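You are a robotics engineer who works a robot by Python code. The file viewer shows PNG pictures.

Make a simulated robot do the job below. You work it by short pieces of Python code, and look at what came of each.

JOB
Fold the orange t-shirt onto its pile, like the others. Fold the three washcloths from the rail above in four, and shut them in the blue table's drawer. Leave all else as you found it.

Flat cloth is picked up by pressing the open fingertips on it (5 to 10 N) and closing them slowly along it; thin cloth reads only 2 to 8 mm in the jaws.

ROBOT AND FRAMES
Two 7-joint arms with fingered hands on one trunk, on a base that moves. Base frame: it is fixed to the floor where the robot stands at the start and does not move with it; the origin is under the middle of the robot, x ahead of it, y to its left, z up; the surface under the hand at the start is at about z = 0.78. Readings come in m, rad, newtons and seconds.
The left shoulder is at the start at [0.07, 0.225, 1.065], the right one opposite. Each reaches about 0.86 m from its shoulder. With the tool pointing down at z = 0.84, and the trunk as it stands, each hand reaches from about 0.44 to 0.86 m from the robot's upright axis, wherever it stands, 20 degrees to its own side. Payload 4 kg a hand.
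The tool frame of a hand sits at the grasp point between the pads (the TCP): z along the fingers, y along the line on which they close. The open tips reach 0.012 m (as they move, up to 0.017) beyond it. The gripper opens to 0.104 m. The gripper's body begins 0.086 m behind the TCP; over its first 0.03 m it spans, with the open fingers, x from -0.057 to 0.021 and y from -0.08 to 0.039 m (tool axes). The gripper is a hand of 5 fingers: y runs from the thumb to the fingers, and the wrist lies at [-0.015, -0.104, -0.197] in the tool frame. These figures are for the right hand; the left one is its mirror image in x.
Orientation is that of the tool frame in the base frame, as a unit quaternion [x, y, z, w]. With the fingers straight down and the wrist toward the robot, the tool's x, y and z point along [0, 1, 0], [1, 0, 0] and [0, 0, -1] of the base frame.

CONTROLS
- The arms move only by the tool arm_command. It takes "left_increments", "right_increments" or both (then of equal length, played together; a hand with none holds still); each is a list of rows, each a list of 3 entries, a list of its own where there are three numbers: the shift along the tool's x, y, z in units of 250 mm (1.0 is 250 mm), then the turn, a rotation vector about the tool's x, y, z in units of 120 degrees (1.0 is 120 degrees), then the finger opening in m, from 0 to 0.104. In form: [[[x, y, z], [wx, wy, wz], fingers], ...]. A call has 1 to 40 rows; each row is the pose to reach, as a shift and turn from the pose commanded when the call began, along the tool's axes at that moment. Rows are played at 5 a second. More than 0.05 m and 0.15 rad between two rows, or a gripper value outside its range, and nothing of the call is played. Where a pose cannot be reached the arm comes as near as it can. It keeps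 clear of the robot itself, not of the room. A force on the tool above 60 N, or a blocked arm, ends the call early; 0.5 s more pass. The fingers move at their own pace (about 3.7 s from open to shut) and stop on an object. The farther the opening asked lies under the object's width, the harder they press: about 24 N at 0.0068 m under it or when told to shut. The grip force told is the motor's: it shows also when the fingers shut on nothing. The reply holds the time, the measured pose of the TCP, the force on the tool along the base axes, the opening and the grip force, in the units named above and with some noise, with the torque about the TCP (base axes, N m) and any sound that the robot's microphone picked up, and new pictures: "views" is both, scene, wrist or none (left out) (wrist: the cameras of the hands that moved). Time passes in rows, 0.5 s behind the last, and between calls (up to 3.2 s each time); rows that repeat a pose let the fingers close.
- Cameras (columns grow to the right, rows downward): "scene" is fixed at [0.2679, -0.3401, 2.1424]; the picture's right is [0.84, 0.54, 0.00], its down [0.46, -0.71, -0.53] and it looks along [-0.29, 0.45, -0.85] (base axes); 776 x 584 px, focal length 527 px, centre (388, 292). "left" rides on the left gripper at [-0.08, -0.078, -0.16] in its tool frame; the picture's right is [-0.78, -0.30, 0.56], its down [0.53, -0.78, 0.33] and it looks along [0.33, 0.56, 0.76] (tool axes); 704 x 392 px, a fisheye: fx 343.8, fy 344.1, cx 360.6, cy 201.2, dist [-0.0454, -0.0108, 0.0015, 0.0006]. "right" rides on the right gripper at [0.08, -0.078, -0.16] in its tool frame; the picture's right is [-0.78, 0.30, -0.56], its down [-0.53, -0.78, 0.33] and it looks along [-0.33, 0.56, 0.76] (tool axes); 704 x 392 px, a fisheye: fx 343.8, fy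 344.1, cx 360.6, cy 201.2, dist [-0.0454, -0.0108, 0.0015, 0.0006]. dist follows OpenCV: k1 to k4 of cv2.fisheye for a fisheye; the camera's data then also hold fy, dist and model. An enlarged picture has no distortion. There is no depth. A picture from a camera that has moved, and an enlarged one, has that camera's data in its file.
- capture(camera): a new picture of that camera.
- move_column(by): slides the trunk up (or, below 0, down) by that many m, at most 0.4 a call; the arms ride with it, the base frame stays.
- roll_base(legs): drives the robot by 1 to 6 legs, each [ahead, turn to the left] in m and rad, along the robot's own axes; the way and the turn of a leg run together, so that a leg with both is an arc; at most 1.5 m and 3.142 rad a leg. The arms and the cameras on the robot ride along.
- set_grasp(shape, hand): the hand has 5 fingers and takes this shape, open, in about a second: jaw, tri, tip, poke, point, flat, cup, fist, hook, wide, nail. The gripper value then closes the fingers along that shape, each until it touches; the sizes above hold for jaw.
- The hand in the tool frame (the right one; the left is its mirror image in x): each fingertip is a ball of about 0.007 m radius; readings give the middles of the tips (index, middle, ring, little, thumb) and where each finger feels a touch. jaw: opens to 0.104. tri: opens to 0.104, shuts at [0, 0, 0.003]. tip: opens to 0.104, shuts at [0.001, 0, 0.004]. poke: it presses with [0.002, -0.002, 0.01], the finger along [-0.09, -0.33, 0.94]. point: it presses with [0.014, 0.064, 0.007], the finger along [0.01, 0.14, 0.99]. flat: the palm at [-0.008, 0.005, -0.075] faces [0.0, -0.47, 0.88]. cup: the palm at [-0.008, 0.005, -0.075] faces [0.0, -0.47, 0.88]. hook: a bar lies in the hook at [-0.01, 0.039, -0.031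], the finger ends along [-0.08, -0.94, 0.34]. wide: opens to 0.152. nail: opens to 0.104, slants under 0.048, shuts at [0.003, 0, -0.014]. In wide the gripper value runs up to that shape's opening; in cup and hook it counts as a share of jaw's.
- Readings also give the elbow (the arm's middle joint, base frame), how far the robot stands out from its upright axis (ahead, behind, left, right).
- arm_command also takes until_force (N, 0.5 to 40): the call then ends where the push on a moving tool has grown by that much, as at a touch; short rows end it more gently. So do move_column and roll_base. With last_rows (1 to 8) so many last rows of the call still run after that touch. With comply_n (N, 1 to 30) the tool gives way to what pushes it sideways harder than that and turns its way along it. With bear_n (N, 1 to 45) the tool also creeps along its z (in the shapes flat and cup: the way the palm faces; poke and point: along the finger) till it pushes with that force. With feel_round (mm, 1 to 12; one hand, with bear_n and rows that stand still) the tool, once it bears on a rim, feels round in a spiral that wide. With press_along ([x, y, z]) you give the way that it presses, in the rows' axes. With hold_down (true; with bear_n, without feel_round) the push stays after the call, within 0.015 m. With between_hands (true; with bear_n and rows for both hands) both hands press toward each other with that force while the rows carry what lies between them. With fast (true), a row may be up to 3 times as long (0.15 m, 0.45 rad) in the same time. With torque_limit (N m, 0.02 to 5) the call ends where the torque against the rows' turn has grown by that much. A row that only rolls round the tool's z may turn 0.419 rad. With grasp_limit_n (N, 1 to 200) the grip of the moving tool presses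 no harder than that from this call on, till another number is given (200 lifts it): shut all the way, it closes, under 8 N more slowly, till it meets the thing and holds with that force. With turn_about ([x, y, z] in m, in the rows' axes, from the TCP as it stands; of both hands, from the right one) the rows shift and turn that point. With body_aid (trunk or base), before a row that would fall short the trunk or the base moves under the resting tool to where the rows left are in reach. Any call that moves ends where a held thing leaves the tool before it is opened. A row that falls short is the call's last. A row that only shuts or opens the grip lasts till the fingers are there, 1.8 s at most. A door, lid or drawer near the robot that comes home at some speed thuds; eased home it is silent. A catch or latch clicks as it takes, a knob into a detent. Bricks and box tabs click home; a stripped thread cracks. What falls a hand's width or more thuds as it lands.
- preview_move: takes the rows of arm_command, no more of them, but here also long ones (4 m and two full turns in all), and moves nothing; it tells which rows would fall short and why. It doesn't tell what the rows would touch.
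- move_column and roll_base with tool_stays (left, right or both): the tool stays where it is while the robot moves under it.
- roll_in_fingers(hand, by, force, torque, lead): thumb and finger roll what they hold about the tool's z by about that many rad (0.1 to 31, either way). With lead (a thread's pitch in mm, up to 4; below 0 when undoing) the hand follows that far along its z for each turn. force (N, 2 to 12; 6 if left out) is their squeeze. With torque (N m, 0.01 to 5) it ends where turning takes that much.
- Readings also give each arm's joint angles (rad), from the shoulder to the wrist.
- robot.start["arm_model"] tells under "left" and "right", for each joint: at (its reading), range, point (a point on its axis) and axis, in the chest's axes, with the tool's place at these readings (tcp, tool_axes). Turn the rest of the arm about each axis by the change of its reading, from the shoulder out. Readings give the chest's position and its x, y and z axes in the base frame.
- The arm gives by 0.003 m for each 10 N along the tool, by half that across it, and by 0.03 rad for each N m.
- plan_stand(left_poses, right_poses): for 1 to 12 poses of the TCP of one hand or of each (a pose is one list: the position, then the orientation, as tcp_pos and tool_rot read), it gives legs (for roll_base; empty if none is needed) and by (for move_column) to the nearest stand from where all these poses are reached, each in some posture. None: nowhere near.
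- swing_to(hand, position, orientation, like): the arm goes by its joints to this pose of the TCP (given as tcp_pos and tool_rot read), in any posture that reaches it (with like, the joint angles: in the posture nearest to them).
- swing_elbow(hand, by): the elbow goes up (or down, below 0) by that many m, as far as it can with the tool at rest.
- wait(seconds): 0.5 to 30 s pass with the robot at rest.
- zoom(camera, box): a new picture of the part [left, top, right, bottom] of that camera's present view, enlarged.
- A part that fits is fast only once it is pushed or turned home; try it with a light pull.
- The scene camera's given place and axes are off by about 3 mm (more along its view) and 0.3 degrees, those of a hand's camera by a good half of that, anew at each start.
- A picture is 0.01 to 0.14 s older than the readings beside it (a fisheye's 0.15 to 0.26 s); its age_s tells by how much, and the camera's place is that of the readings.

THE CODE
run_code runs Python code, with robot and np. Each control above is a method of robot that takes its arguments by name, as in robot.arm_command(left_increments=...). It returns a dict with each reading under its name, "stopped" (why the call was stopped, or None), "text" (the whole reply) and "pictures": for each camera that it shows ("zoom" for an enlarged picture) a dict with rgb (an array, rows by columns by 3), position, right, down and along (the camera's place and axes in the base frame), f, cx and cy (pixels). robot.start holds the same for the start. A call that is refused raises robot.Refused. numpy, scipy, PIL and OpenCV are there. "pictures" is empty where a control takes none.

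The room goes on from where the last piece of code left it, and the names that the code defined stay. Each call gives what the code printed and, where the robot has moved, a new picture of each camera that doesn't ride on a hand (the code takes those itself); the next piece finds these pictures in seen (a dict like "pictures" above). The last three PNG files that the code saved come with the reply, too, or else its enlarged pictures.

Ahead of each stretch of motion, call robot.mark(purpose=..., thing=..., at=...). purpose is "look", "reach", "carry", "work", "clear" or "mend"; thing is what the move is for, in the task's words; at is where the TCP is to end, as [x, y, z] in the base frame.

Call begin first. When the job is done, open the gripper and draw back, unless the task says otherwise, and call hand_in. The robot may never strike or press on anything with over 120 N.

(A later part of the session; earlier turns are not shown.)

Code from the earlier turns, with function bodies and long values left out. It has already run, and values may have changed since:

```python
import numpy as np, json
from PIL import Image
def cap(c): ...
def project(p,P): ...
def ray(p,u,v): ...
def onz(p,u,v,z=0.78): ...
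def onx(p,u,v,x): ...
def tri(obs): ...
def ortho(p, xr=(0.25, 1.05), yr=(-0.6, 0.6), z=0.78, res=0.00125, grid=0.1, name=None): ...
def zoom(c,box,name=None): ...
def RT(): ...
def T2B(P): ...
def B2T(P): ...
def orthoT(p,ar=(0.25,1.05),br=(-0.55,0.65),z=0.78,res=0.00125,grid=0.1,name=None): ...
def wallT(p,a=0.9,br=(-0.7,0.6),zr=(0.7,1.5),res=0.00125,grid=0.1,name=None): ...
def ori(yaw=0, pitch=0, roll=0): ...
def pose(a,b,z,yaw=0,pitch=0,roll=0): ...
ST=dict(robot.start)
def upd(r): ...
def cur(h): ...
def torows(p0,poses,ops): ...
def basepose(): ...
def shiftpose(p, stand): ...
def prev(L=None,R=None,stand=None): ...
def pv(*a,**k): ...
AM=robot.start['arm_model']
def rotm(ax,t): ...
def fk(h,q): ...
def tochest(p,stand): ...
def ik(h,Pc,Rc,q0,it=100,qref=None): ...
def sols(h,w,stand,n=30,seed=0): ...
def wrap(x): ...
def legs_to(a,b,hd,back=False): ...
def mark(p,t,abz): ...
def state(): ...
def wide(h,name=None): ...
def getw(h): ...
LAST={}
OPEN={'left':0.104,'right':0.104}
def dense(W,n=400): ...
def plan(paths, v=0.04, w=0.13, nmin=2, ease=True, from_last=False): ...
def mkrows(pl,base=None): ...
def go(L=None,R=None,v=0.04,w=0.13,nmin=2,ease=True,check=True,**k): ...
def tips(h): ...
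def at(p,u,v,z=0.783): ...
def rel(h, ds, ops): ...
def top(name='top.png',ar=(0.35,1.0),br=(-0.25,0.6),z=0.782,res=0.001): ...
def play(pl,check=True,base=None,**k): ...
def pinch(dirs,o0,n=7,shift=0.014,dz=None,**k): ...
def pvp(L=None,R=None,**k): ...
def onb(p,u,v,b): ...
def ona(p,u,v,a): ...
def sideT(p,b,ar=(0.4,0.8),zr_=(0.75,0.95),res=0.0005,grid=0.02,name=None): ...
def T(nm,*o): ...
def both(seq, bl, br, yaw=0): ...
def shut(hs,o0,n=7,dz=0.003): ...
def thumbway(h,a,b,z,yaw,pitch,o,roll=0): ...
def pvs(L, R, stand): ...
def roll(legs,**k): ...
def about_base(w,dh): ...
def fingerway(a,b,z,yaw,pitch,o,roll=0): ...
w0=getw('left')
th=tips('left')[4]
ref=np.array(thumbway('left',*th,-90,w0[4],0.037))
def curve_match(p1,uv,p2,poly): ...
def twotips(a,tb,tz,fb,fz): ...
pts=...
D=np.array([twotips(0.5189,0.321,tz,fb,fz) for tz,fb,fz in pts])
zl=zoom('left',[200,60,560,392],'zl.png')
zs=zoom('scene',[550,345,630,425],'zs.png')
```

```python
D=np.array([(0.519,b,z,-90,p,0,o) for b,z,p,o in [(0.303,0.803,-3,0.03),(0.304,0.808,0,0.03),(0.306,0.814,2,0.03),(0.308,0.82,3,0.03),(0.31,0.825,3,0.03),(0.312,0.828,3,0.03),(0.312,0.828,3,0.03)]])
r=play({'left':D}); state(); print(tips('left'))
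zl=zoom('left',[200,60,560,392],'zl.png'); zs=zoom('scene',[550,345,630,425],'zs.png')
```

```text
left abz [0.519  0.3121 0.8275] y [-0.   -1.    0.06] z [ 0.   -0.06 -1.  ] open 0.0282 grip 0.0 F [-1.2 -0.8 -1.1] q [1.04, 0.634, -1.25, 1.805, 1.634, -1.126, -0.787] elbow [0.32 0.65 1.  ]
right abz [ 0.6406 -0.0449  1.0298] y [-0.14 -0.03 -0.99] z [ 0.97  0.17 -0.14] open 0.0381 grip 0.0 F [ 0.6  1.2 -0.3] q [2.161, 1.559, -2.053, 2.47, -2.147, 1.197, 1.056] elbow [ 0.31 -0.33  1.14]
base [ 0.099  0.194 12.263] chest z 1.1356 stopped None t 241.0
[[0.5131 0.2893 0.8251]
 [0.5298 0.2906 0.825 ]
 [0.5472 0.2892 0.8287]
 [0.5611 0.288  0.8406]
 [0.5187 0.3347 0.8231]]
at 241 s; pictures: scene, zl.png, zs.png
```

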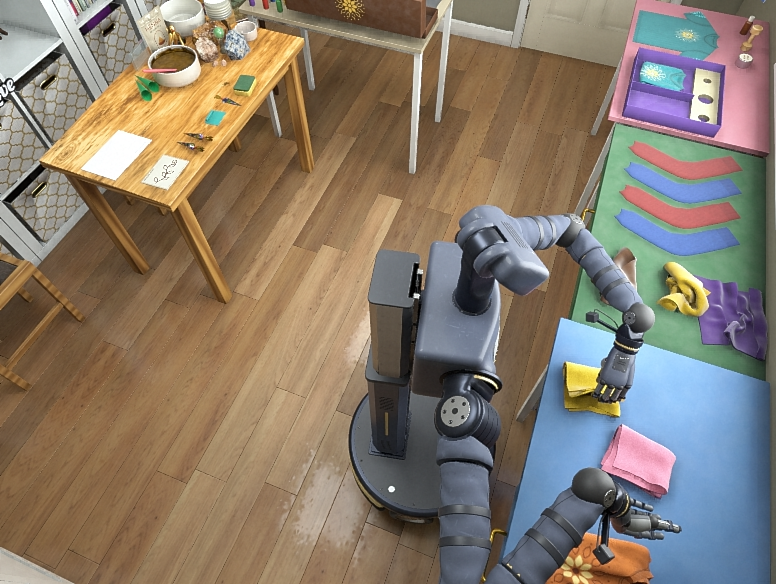

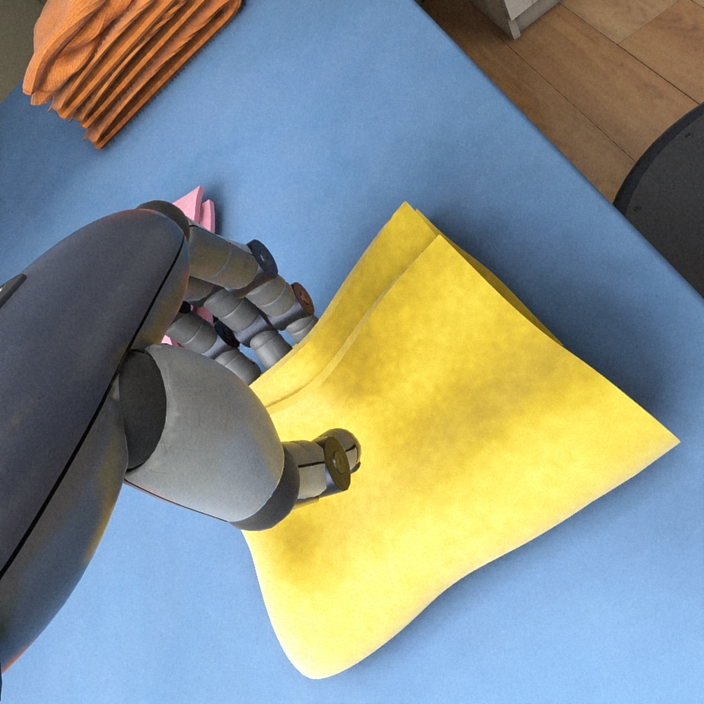

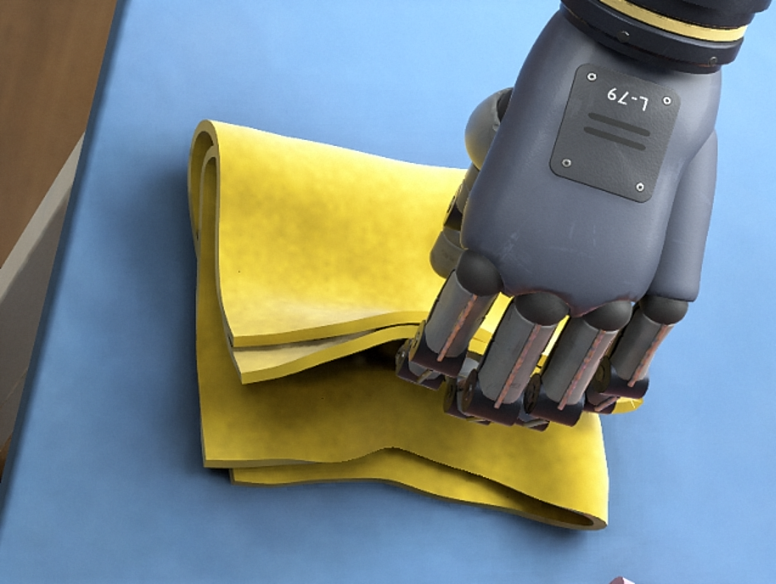

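```python
D=np.array([fingerway(0.519,b,z,-90,p,o) for b,z,p,o in [(0.291,0.825,1,0.025),(0.292,0.8245,-2,0.02),(0.293,0.824,-6,0.015),(0.294,0.823,-12,0.010),(0.295,0.822,-18,0.006),(0.296,0.821,-22,0.0),(0.296,0.821,-22,0.0),(0.296,0.821,-22,0.0)]])
r=play({'left':D}); state(); print(tips('left'))
zl=zoom('left',[200,60,560,392],'zl.png'); zs=zoom('scene',[550,345,630,425],'zs.png'); S=top()
```

```text
left abz [0.5189 0.3007 0.8275] y [ 0.   -0.93 -0.37] z [-0.    0.37 -0.93] open 0.0 grip 20.9 F [-0.3  1.9 -1.1] q [1.246, 0.405, -1.449, 1.78, 1.393, -1.384, -0.438] elbow [0.39 0.6  1.04]
right abz [ 0.6406 -0.045   1.0296] y [-0.14 -0.03 -0.99] z [ 0.97  0.17 -0.14] open 0.0381 grip 0.1 F [ 0.4  1.5 -1.5] q [2.159, 1.559, -2.054, 2.47, -2.149, 1.196, 1.058] elbow [ 0.31 -0.33  1.14]
base [ 0.099  0.194 12.263] chest z 1.1363 stopped None t 243.4
[[0.5124 0.2982 0.8205]
 [0.5312 0.2999 0.8204]
 [0.5467 0.3005 0.8269]
 [0.5619 0.2943 0.8378]
 [0.5187 0.3119 0.8267]]
at 244 s; pictures: scene, zl.png, zs.png, top.png
```

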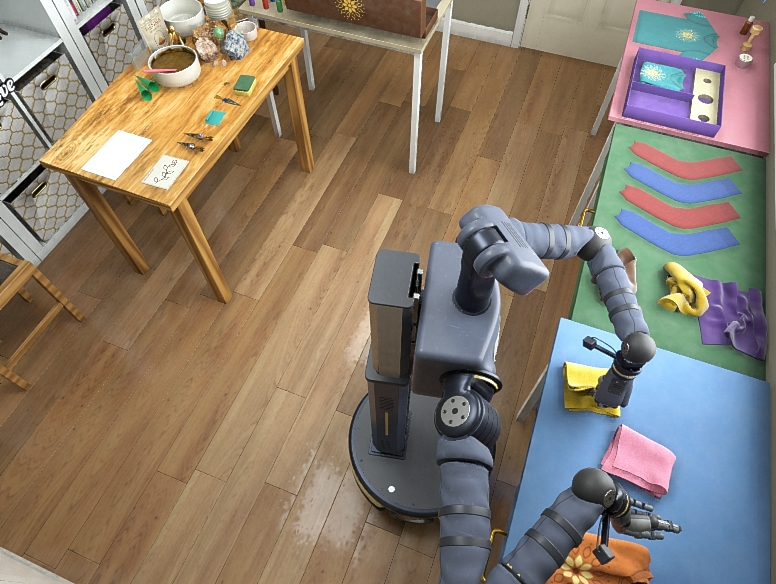

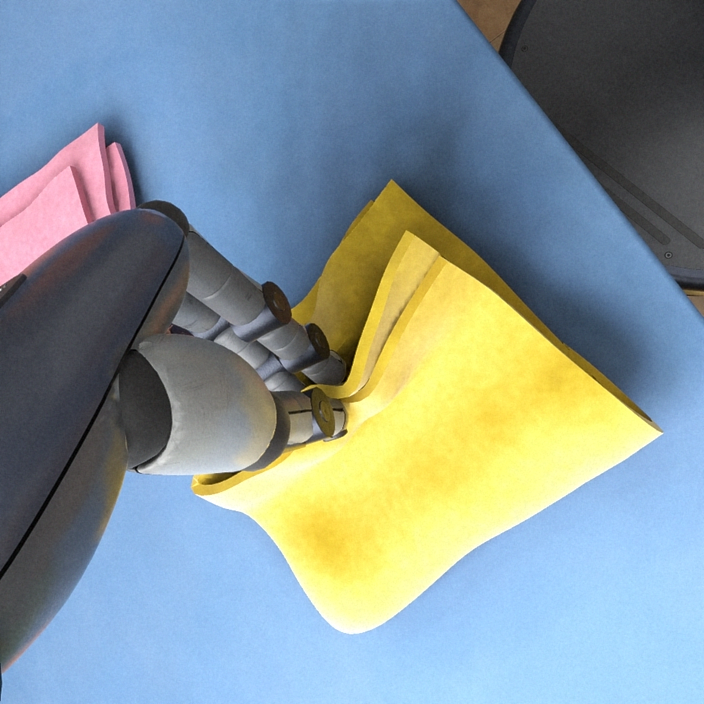

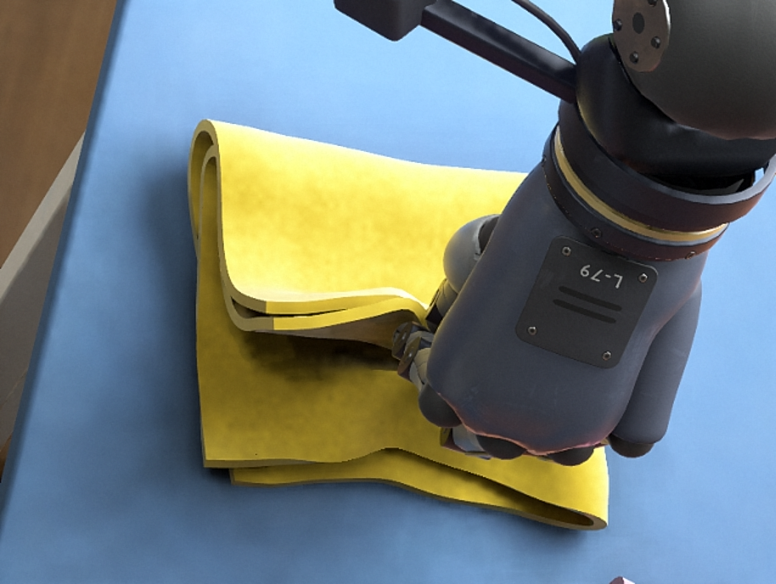

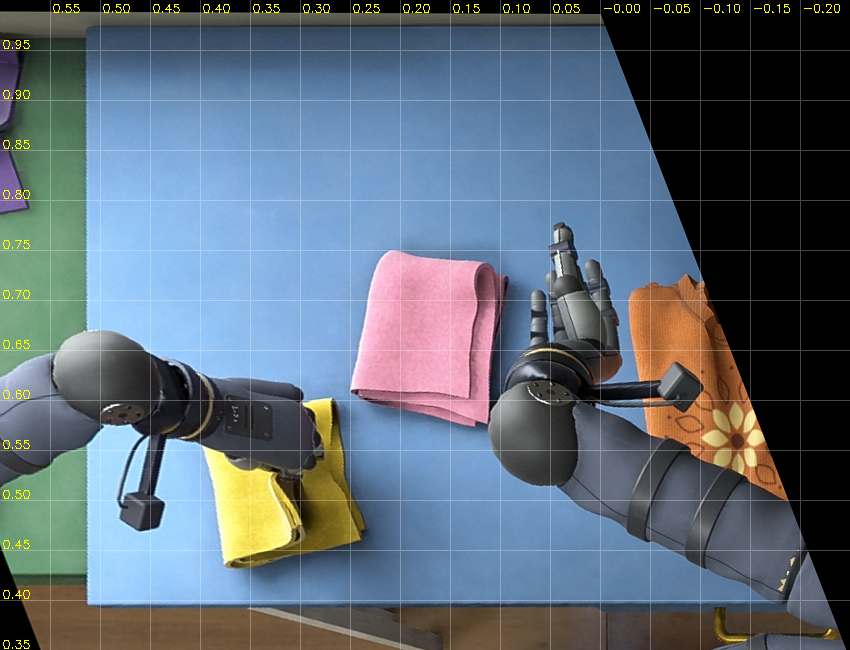

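```python
r=go(L=[(0.522,0.288,0.833,-88,-36,0,0),(0.526,0.268,0.82,-86,-52,0,0)],v=0.008,w=0.08); state()
zl=zoom('left',[200,60,560,392],'zl.png'); zs=zoom('scene',[550,345,630,425],'zs.png'); S=top()
```

```text
left abz [0.526  0.268  0.8202] y [ 0.04 -0.61 -0.79] z [-0.05  0.79 -0.61] open 0.0 grip 24.1 F [-3.6  1.7  2.6] q [1.347, -0.021, -1.66, 1.452, 1.299, -1.721, -0.222] elbow [0.44 0.47 1.06]
right abz [ 0.6406 -0.0451  1.0296] y [-0.14 -0.03 -0.99] z [ 0.97  0.17 -0.14] open 0.0381 grip 0.1 F [0.5 0.9 0.2] q [2.161, 1.559, -2.054, 2.47, -2.149, 1.196, 1.058] elbow [ 0.31 -0.33  1.14]
base [ 0.099  0.194 12.263] chest z 1.1363 stopped None t 246.2
at 246 s; pictures: scene, zl.png, zs.png, top.png
```

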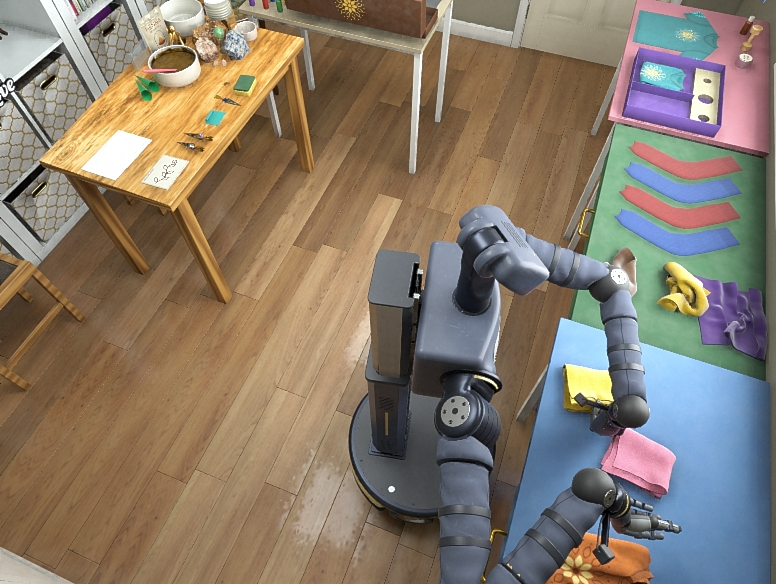

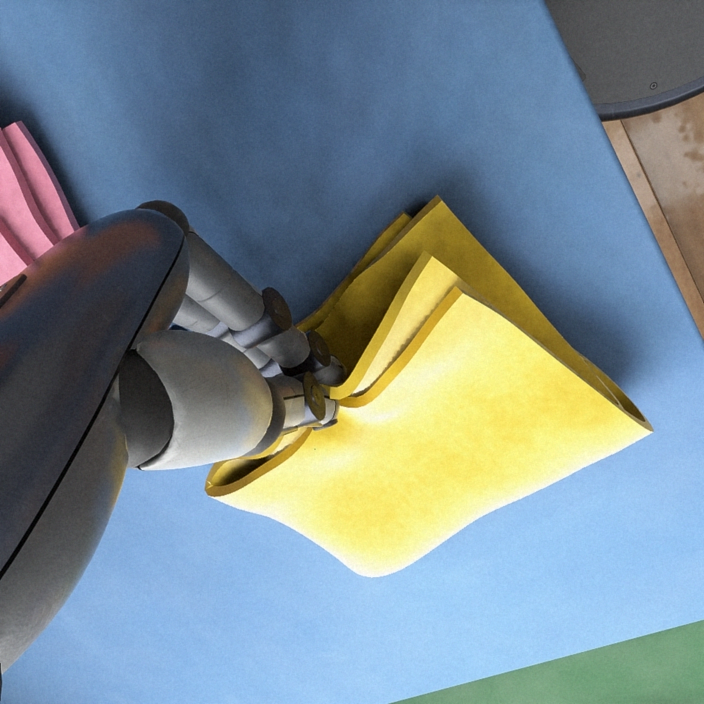

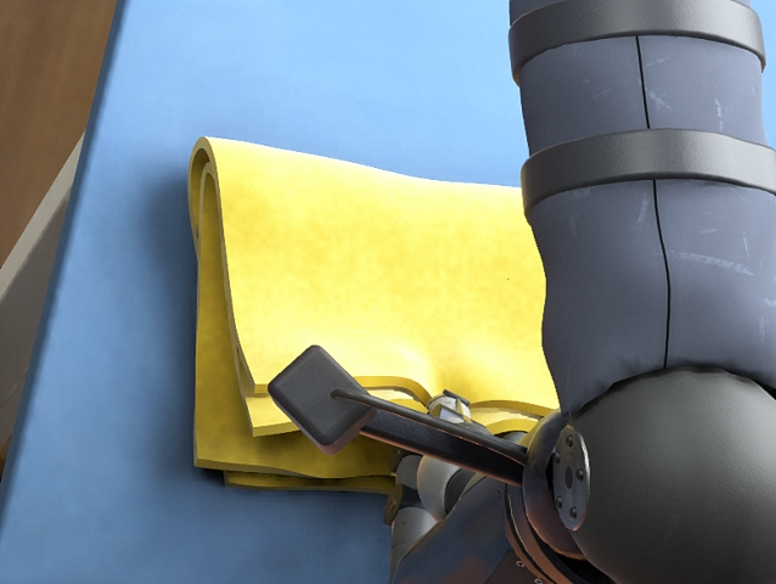

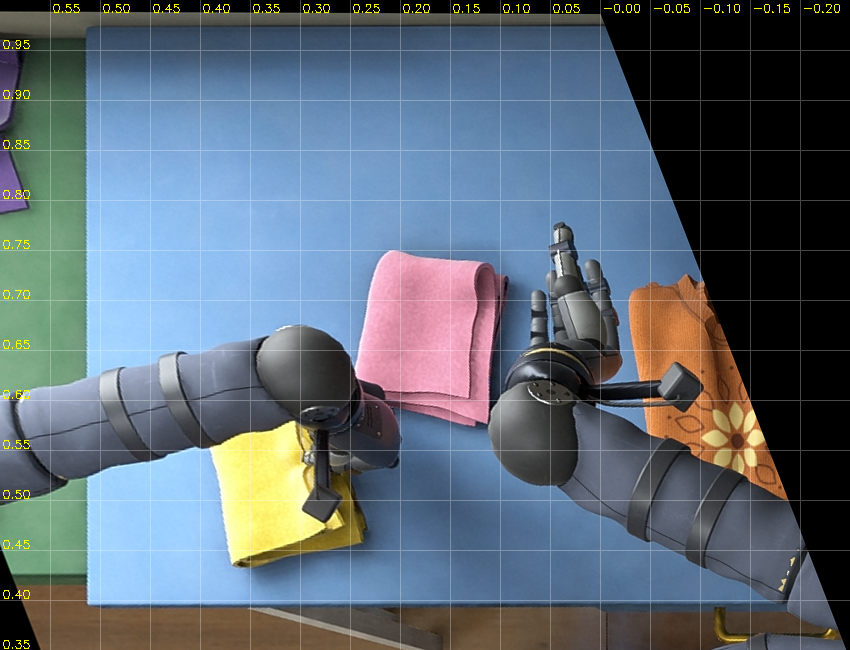

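```python
r=go(L=[(0.524,0.246,0.817,-86,-56,0,0)],v=0.007,w=0.08); state()
S=top('top0.png')
mark('clear','yellow washcloth',(0.54,0.20,0.90))
r=go(L=[(0.524,0.243,0.822,-86,-56,0,0.02)],nmin=4,ease=False)
r=go(L=[(0.527,0.21,0.83,-86,-52,0,0.026),(0.56,0.20,0.90,-105,-50,0,0.034)],v=0.02); state()
zl=wide('left','zl.png'); S=top()
```

```text
left abz [0.5243 0.2463 0.8171] y [ 0.04 -0.56 -0.83] z [-0.05  0.83 -0.56] open 0.0 grip 24.0 F [-1.9  1.4  1.5] q [1.339, -0.126, -1.686, 1.354, 1.29, -1.759, -0.211] elbow [0.44 0.43 1.06]
right abz [ 0.6405 -0.045   1.0297] y [-0.14 -0.03 -0.99] z [ 0.97  0.17 -0.14] open 0.0381 grip 0.1 F [0.3 1.9 0.4] q [2.161, 1.559, -2.054, 2.47, -2.149, 1.196, 1.058] elbow [ 0.31 -0.33  1.14]
base [ 0.099  0.194 12.263] chest z 1.1363 stopped None t 247.6
left abz [0.5598 0.1999 0.8999] y [-0.16 -0.62 -0.77] z [ 0.19  0.74 -0.64] open 0.0329 grip 0.2 F [-3.8 -0.2 -0.9] q [1.484, -0.204, -1.564, 1.307, 1.367, -1.766, -0.539] elbow [0.45 0.41 1.11]
right abz [ 0.6405 -0.045   1.0297] y [-0.14 -0.03 -0.99] z [ 0.97  0.17 -0.14] open 0.0381 grip 0.0 F [0.4 1.8 0.5] q [2.161, 1.559, -2.054, 2.47, -2.149, 1.197, 1.058] elbow [ 0.31 -0.33  1.14]
base [ 0.099  0.194 12.263] chest z 1.1359 stopped None t 250.7
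at 251 s; pictures: scene, top0.png, zl.png, top.png
```

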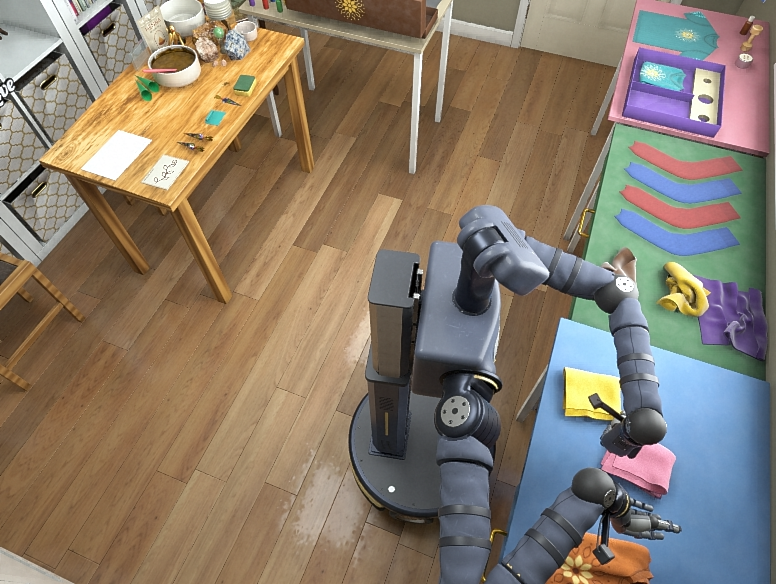

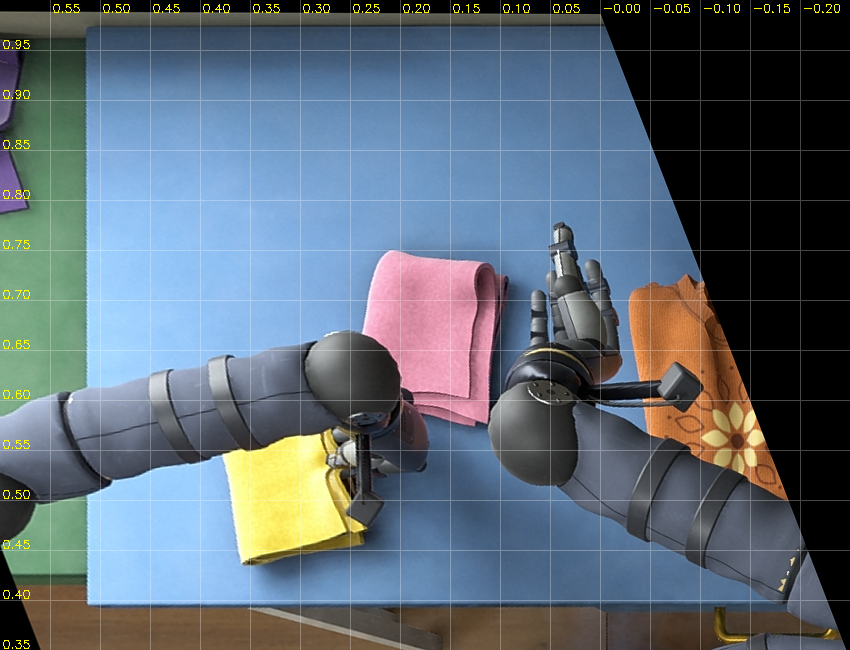

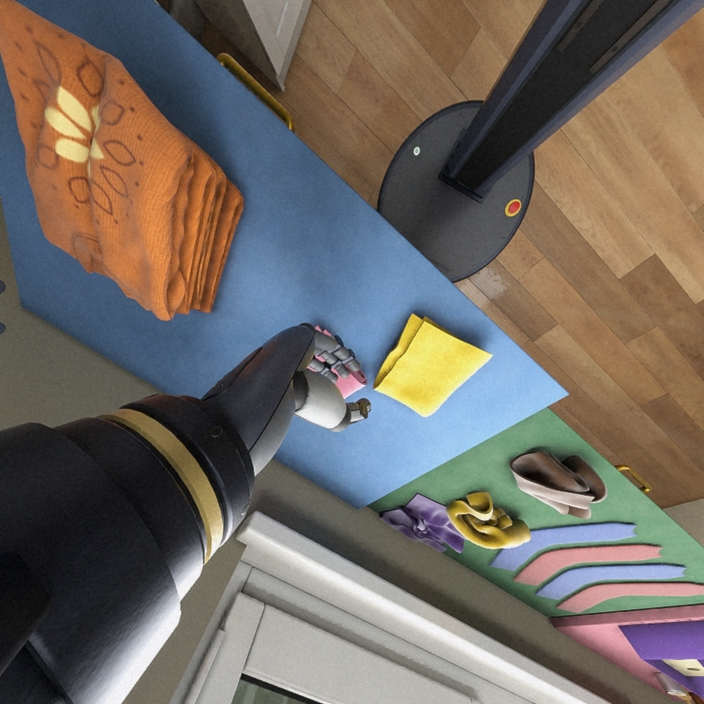

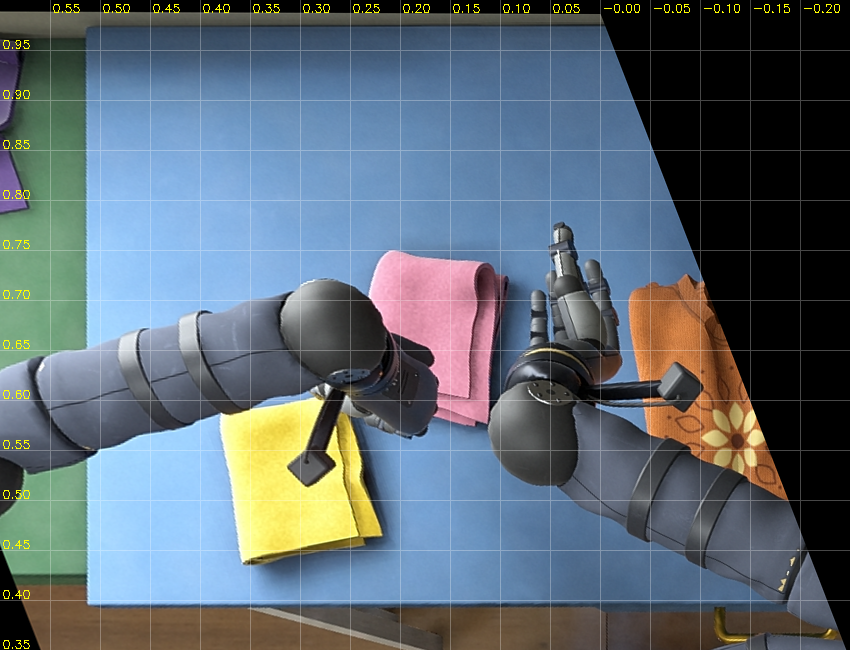

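```python
Lm=[((0.62,0.24,0.99,-140,-70,0),0),((0.68,0.30,1.03,-165,-105,0),0)]; Rm=[((0.65,0.0,1.03,190,-90,0),0),((0.68,0.08,1.03,195,-105,0),0)]
for st in [(0.15,0.0,-40,0),(0.15,-0.04,-36,0),(0.15,-0.08,-32,0),(0.15,-0.12,-30,0)]:
  for yw in (0,-12,-24):
    c,s=np.cos(np.radians(yw)),np.sin(np.radians(yw))
    L=Lm+[((0.80-0.042*c,-0.40-0.042*s,1.04,-180+yw,-130,0),1),((0.802,-0.40,1.079,-180+yw,-135,0),1),((0.65,-0.39,1.195,-180+yw,-102,0),1),((0.55,-0.37,1.245,-180+yw,-85,0),1)]
    R=Rm+[((0.795-0.042*c,-0.604-0.042*s,1.035,180+yw,-130,0),1),((0.795,-0.604,1.075,180+yw,-135,0),1),((0.64,-0.593,1.195,180+yw,-102,0),1),((0.53,-0.572,1.245,180+yw,-85,0),1)]
    print(st,yw,pvs(L,R,st)[:200])
```

```text
(0.15, 0.0, -40, 0) 0 right hand would fall short: row 2, 3, 4, 6 (row 2: joint 5 at its end (1 is at the shoulder); short by 0.02 m and 0.07 rad; another posture of the arm reaches the last pose; with body_aid the robot l
(0.15, 0.0, -40, 0) -12 right hand would fall short: row 2, 3, 4 (row 2: joint 5 at its end (1 is at the shoulder); short by 0.02 m and 0.07 rad; another posture of the arm reaches the last pose; with body_aid the robot look
(0.15, 0.0, -40, 0) -24 right hand would fall short: row 2, 3, 4, 5 (row 2: joint 5 at its end (1 is at the shoulder); short by 0.02 m and 0.07 rad; another posture of the arm reaches the last pose; with body_aid the robot l
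(0.15, -0.04, -36, 0) 0 right hand would fall short: row 2, 3 (row 2: joint 5 at its end (1 is at the shoulder); short by 0.02 m and 0.07 rad; another posture of the arm reaches the last pose; with body_aid the robot looks f
(0.15, -0.04, -36, 0) -12 right hand would fall short: row 2, 3, 4, 5 (row 2: joint 5 at its end (1 is at the shoulder); short by 0.02 m and 0.07 rad; another posture of the arm reaches the last pose; with body_aid the robot l
(0.15, -0.04, -36, 0) -24 right hand would fall short: row 2, 3, 4, 5 (row 2: joint 5 at its end (1 is at the shoulder); short by 0.02 m and 0.07 rad; another posture of the arm reaches the last pose; with body_aid the robot l
(0.15, -0.08, -32, 0) 0 right hand would fall short: row 2, 3 (row 2: joint 5 at its end (1 is at the shoulder); short by 0.02 m and 0.07 rad; another posture of the arm reaches the last pose; with body_aid the robot looks f
(0.15, -0.08, -32, 0) -12 right hand would fall short: row 2, 3, 4, 5 (row 2: joint 5 at its end (1 is at the shoulder); short by 0.02 m and 0.07 rad; another posture of the arm reaches the last pose; with body_aid the robot l
(0.15, -0.08, -32, 0) -24 right hand would fall short: row 2, 3, 4, 5 (row 2: joint 5 at its end (1 is at the shoulder); short by 0.02 m and 0.07 rad; another posture of the arm reaches the last pose; with body_aid the robot l
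(0.15, -0.12, -30, 0) 0 right hand would fall short: row 2, 3, 4 (row 2: joint 5 at its end (1 is at the shoulder); short by 0.02 m and 0.07 rad; another posture of the arm reaches the last pose; with body_aid the robot look
(0.15, -0.12, -30, 0) -12 right hand would fall short: row 2, 3, 4, 5 (row 2: joint 5 at its end (1 is at the shoulder); short by 0.02 m and 0.07 rad; another posture of the arm reaches the last pose; with body_aid the robot l
(0.15, -0.12, -30, 0) -24 right hand would fall short: row 2, 3, 4, 5 (row 2: joint 5 at its end (1 is at the shoulder); short by 0.02 m and 0.07 rad; another posture of the arm reaches the last pose; with body_aid the robot l
at 251 s; pictures: scene
```

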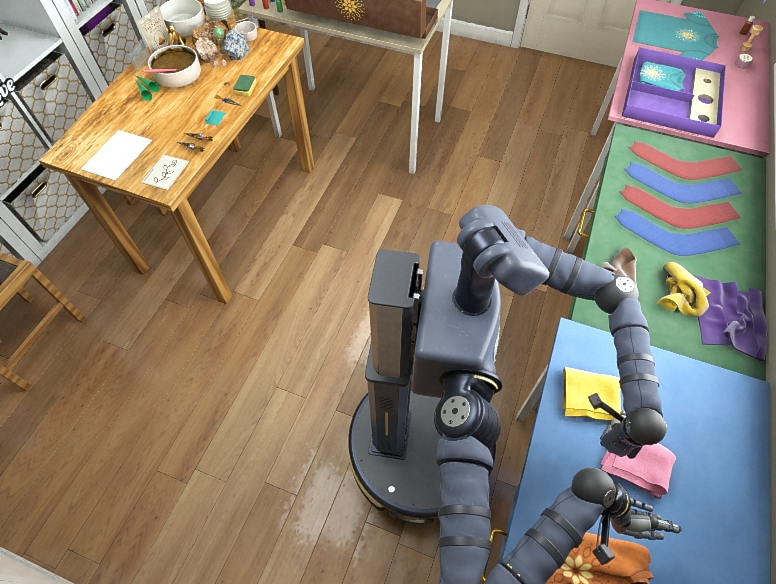

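```python
qR=np.array([1.581,0.838,-2.135,1.909,-0.545,-1.267,-0.956]); qL=np.array([1.529,0.017,-2.047,1.497,-0.169,-1.564,-1.086])
for st in [(0.15,0.0,-40,0.07),(0.15,-0.04,-36,0.07),(0.15,-0.08,-32,0.07),(0.13,-0.08,-34,0.07)]:
  for yw in (0,-12):
    o=[]
    for h,w,q0 in (('left',(0.802,-0.40,1.079,-180+yw,-135,0),qL),('right',(0.795,-0.604,1.075,180+yw,-135,0),qR)):
        Pc,Rc=tochest(pose(*w),st); q,e=ik(h,Pc,Rc,q0,200); pts=fk(h,q)[2]
        o.append((h,round(e,4),round(np.linalg.norm(pts[5]-pts[1]),3),q.round(2)))
    print(st,yw,o)
```

```text
(0.15, 0.0, -40, 0.07) 0 [('left', np.float64(0.0), np.float64(0.606), array([ 1.5 , -0.09, -1.94,  0.79,  0.07, -1.61, -1.26])), ('right', np.float64(0.0144), np.float64(0.638), array([ 1.44,  0.07, -1.94,  0.34, -2.13, -0.57,  0.86]))]
(0.15, 0.0, -40, 0.07) -12 [('left', np.float64(0.0), np.float64(0.567), array([ 1.55,  0.08, -1.97,  1.1 ,  0.01, -1.54, -1.2 ])), ('right', np.float64(0.0002), np.float64(0.636), array([ 1.44,  0.03, -1.98,  0.38, -1.6 , -0.44,  0.36]))]
(0.15, -0.04, -36, 0.07) 0 [('left', np.float64(0.0001), np.float64(0.586), array([ 1.52, -0.05, -1.94,  0.96,  0.05, -1.66, -1.25])), ('right', np.float64(0.0002), np.float64(0.616), array([ 1.48,  0.26, -1.91,  0.69, -1.81, -0.49,  0.45]))]
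(0.15, -0.04, -36, 0.07) -12 [('left', np.float64(0.0), np.float64(0.548), array([ 1.57,  0.1 , -1.98,  1.22, -0.01, -1.57, -1.18])), ('right', np.float64(0.0002), np.float64(0.601), array([ 1.5 ,  0.26, -1.94,  0.84, -1.05, -0.49, -0.29]))]
(0.15, -0.08, -32, 0.07) 0 [('left', np.float64(0.0), np.float64(0.567), array([ 1.53, -0.02, -1.94,  1.1 ,  0.04, -1.7 , -1.24])), ('right', np.float64(0.0001), np.float64(0.58), array([ 1.51,  0.42, -1.91,  1.01, -1.4 , -0.48, -0.02]))]
(0.15, -0.08, -32, 0.07) -12 [('left', np.float64(0.0001), np.float64(0.53), array([ 1.58,  0.12, -1.98,  1.32, -0.03, -1.59, -1.17])), ('right', np.float64(0.0), np.float64(0.567), array([ 1.56,  0.37, -2.  ,  1.1 , -0.78, -0.62, -0.55]))]
(0.13, -0.08, -34, 0.07) 0 [('left', np.float64(0.0001), np.float64(0.568), array([ 1.54,  0.04, -1.95,  1.09,  0.04, -1.67, -1.23])), ('right', np.float64(0.0), np.float64(0.605), array([ 1.49,  0.27, -1.91,  0.8 , -1.56, -0.46,  0.18]))]
(0.13, -0.08, -34, 0.07) -12 [('left', np.float64(0.0), np.float64(0.532), array([ 1.59,  0.17, -2.  ,  1.31, -0.03, -1.55, -1.16])), ('right', np.float64(0.0001), np.float64(0.593), array([ 1.52,  0.24, -1.97,  0.91, -0.86, -0.55, -0.47]))]
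at 251 s; pictures: none, as the robot has not moved
```

```python
import inspect
state()
print(LAST, OPEN)
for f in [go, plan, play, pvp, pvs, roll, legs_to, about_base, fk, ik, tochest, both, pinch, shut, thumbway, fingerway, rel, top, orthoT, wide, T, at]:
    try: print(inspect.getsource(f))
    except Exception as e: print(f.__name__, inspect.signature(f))
top('t0.png')
```

```text
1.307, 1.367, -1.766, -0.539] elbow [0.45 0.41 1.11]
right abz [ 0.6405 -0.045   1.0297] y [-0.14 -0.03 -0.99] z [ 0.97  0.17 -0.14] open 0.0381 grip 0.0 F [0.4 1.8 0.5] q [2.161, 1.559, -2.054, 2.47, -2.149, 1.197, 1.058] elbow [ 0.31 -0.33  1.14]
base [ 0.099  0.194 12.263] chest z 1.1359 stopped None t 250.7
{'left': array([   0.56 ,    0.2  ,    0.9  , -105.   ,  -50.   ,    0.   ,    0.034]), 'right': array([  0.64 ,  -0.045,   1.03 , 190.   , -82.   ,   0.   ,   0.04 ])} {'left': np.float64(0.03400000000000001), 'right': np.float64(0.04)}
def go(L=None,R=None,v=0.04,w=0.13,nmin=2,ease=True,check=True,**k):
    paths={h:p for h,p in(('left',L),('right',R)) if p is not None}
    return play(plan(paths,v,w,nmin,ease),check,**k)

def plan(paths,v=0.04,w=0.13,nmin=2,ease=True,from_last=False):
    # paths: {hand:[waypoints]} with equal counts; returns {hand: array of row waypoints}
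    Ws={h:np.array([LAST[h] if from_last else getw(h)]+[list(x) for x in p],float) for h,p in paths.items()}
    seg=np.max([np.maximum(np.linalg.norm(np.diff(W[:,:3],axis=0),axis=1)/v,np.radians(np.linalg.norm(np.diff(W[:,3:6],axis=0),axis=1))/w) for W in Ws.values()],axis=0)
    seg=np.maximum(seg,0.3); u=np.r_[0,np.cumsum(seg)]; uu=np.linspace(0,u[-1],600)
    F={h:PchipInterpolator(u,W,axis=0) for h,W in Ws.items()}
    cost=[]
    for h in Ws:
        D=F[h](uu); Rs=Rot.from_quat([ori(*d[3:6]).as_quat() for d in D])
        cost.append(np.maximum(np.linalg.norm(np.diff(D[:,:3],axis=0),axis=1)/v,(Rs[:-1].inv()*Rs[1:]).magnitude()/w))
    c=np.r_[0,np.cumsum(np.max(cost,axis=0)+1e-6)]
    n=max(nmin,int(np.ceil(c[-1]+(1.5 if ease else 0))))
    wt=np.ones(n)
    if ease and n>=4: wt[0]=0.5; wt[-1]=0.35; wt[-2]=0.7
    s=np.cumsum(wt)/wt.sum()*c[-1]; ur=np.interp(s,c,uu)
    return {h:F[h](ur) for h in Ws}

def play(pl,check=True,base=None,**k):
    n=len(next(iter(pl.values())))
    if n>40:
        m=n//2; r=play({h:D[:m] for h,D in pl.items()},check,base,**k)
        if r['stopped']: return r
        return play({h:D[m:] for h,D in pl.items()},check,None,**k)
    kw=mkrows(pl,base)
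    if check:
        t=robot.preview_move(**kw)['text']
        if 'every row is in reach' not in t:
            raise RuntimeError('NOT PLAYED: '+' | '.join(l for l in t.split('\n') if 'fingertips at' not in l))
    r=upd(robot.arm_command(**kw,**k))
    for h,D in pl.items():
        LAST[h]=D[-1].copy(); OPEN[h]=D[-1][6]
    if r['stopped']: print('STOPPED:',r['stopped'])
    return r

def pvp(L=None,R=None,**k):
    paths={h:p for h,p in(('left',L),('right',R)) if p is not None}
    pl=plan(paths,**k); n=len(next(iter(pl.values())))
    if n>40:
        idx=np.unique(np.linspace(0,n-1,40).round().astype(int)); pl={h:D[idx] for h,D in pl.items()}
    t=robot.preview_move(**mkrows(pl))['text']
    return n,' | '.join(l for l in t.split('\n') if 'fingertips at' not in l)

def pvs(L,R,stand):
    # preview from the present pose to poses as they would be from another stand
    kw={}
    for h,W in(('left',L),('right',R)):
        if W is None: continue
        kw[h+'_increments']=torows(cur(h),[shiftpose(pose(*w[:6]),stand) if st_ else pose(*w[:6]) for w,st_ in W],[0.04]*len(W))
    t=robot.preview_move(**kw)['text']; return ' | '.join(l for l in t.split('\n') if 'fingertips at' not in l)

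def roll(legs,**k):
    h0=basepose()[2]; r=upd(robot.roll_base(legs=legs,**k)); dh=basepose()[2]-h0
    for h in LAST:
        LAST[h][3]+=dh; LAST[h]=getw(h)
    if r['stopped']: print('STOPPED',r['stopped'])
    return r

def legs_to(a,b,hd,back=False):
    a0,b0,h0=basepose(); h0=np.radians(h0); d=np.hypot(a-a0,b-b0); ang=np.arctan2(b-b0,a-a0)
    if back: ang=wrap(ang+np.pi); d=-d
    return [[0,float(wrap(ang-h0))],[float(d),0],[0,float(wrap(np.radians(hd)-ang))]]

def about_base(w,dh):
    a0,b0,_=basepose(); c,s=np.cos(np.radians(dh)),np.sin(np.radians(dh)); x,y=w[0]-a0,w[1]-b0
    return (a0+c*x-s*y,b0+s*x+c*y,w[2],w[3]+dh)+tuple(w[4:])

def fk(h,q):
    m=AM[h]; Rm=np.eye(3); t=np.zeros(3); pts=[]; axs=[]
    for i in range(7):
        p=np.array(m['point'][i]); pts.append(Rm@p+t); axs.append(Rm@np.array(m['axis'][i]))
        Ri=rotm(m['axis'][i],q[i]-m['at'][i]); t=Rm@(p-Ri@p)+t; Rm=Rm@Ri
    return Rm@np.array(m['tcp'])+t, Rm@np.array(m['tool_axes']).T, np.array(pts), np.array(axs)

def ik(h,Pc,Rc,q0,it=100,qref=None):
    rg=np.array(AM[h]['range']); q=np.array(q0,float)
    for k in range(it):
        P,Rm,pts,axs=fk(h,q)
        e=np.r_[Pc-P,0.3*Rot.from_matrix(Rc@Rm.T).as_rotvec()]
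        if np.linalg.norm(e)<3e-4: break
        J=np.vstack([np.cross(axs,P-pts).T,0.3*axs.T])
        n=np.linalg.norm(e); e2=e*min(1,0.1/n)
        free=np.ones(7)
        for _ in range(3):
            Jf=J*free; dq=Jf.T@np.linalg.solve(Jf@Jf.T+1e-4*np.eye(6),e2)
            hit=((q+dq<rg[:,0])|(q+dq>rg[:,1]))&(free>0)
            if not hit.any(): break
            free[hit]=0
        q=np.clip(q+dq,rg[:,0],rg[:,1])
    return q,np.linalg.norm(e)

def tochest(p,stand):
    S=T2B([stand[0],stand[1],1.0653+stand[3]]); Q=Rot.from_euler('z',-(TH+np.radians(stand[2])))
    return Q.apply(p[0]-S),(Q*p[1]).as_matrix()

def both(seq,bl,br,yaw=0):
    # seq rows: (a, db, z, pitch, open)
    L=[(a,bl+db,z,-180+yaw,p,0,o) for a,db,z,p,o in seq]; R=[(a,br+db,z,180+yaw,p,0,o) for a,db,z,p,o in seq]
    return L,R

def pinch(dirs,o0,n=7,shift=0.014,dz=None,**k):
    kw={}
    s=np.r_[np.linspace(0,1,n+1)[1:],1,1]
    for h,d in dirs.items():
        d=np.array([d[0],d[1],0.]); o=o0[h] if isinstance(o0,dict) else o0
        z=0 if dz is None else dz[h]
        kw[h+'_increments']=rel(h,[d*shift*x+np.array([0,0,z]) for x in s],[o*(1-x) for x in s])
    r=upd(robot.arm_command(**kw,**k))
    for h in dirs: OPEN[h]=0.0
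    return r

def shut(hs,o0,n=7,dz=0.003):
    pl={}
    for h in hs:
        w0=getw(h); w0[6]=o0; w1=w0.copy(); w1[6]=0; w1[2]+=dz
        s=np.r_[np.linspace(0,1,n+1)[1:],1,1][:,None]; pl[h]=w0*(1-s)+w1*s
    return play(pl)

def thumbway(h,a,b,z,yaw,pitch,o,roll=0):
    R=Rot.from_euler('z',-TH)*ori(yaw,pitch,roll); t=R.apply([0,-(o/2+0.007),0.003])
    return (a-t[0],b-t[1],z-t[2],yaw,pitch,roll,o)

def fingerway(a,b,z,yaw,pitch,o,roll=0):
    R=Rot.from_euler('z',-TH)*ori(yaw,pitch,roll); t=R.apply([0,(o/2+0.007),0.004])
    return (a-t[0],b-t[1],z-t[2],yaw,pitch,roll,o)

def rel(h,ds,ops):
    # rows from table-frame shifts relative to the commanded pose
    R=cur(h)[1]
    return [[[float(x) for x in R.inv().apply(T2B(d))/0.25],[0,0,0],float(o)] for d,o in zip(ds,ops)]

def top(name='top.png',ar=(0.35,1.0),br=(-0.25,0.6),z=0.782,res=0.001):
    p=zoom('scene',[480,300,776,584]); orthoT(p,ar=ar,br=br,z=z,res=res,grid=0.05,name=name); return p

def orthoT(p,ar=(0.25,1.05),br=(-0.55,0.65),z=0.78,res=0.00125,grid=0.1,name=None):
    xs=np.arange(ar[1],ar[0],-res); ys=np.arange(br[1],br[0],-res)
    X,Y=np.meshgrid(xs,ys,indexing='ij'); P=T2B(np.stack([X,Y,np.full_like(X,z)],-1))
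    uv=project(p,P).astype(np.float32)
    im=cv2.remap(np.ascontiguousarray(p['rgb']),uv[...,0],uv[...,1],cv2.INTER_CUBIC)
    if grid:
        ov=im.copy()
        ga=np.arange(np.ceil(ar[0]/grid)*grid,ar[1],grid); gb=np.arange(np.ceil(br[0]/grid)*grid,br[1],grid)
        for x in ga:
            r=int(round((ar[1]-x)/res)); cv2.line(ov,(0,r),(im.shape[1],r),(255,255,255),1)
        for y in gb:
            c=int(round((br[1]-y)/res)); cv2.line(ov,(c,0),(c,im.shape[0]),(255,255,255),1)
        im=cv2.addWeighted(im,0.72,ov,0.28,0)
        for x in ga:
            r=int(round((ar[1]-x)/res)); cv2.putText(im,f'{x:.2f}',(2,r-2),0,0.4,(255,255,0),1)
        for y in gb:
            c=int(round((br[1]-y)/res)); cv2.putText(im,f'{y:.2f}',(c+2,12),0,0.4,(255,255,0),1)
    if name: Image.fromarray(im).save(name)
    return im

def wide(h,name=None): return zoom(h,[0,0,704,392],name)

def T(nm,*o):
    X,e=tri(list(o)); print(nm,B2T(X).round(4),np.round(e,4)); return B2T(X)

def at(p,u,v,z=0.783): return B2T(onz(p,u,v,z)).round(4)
at 251 s; pictures: t0.png
```

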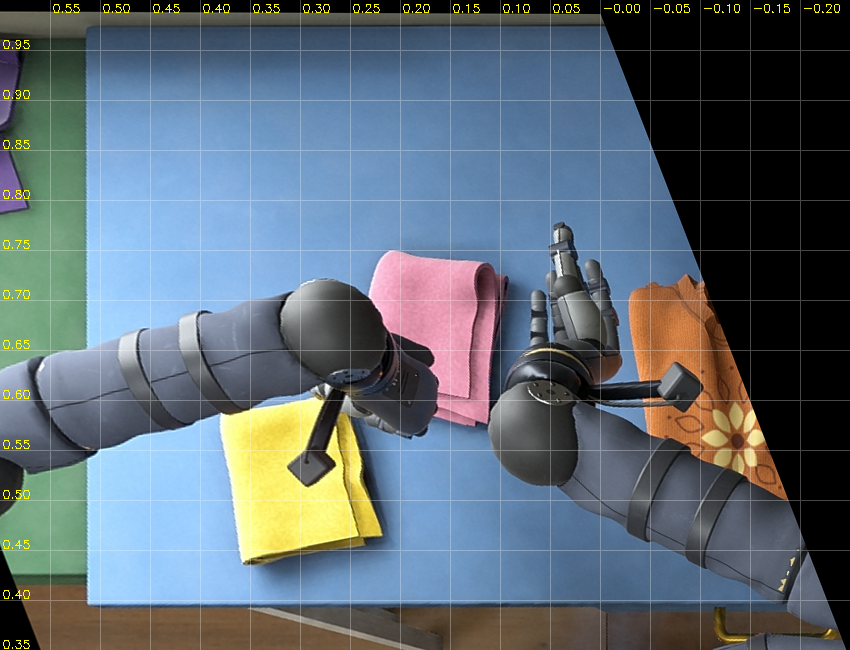

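```python
p=cap('scene'); Image.fromarray(p['rgb']).save('s.png')
wide('right','r.png'); 
print(np.round(AM['right']['range'],2)); print(np.round(AM['left']['range'],2))
print(qL,qR)
print([k for k in ST.keys()])
```

```text
[[-1.15  2.97]
 [-0.4   2.57]
 [-2.57  2.57]
 [ 0.03  2.51]
 [-2.86  2.86]
 [-2.01  2.01]
 [-3.    3.  ]]
[[-1.15  2.97]
 [-0.4   2.57]
 [-2.57  2.57]
 [ 0.03  2.51]
 [-2.86  2.86]
 [-2.01  2.01]
 [-3.    3.  ]]
[ 1.529  0.017 -2.047  1.497 -0.169 -1.564 -1.086] [ 1.581  0.838 -2.135  1.909 -0.545 -1.267 -0.956]
['stopped', 'text', 'time_s', 'left_tcp_pos', 'left_tool_rot', 'left_ft_force', 'left_moment', 'left_opening', 'left_grasp_force', 'left_shape', 'left_fingertips', 'left_joint angles', 'left_elbow', 'right_tcp_pos', 'right_tool_rot', 'right_ft_force', 'right_moment', 'right_opening', 'right_grasp_force', 'right_shape', 'right_fingertips', 'right_joint angles', 'right_elbow', 'trunk travel left (down, up)', 'robot x, y, heading', 'stands out', 'chest position', 'chest axes', 'pictures', 'arm_model', "left joints allow a turn about the tool's z of", "right joints allow a turn about the tool's z of", 'left_mean force', 'right_mean force', 'right_touch', 'stopped in row 7 (right hand)', 'stopped in row 5 (left hand)']
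at 251 s; pictures: s.png, r.png
```

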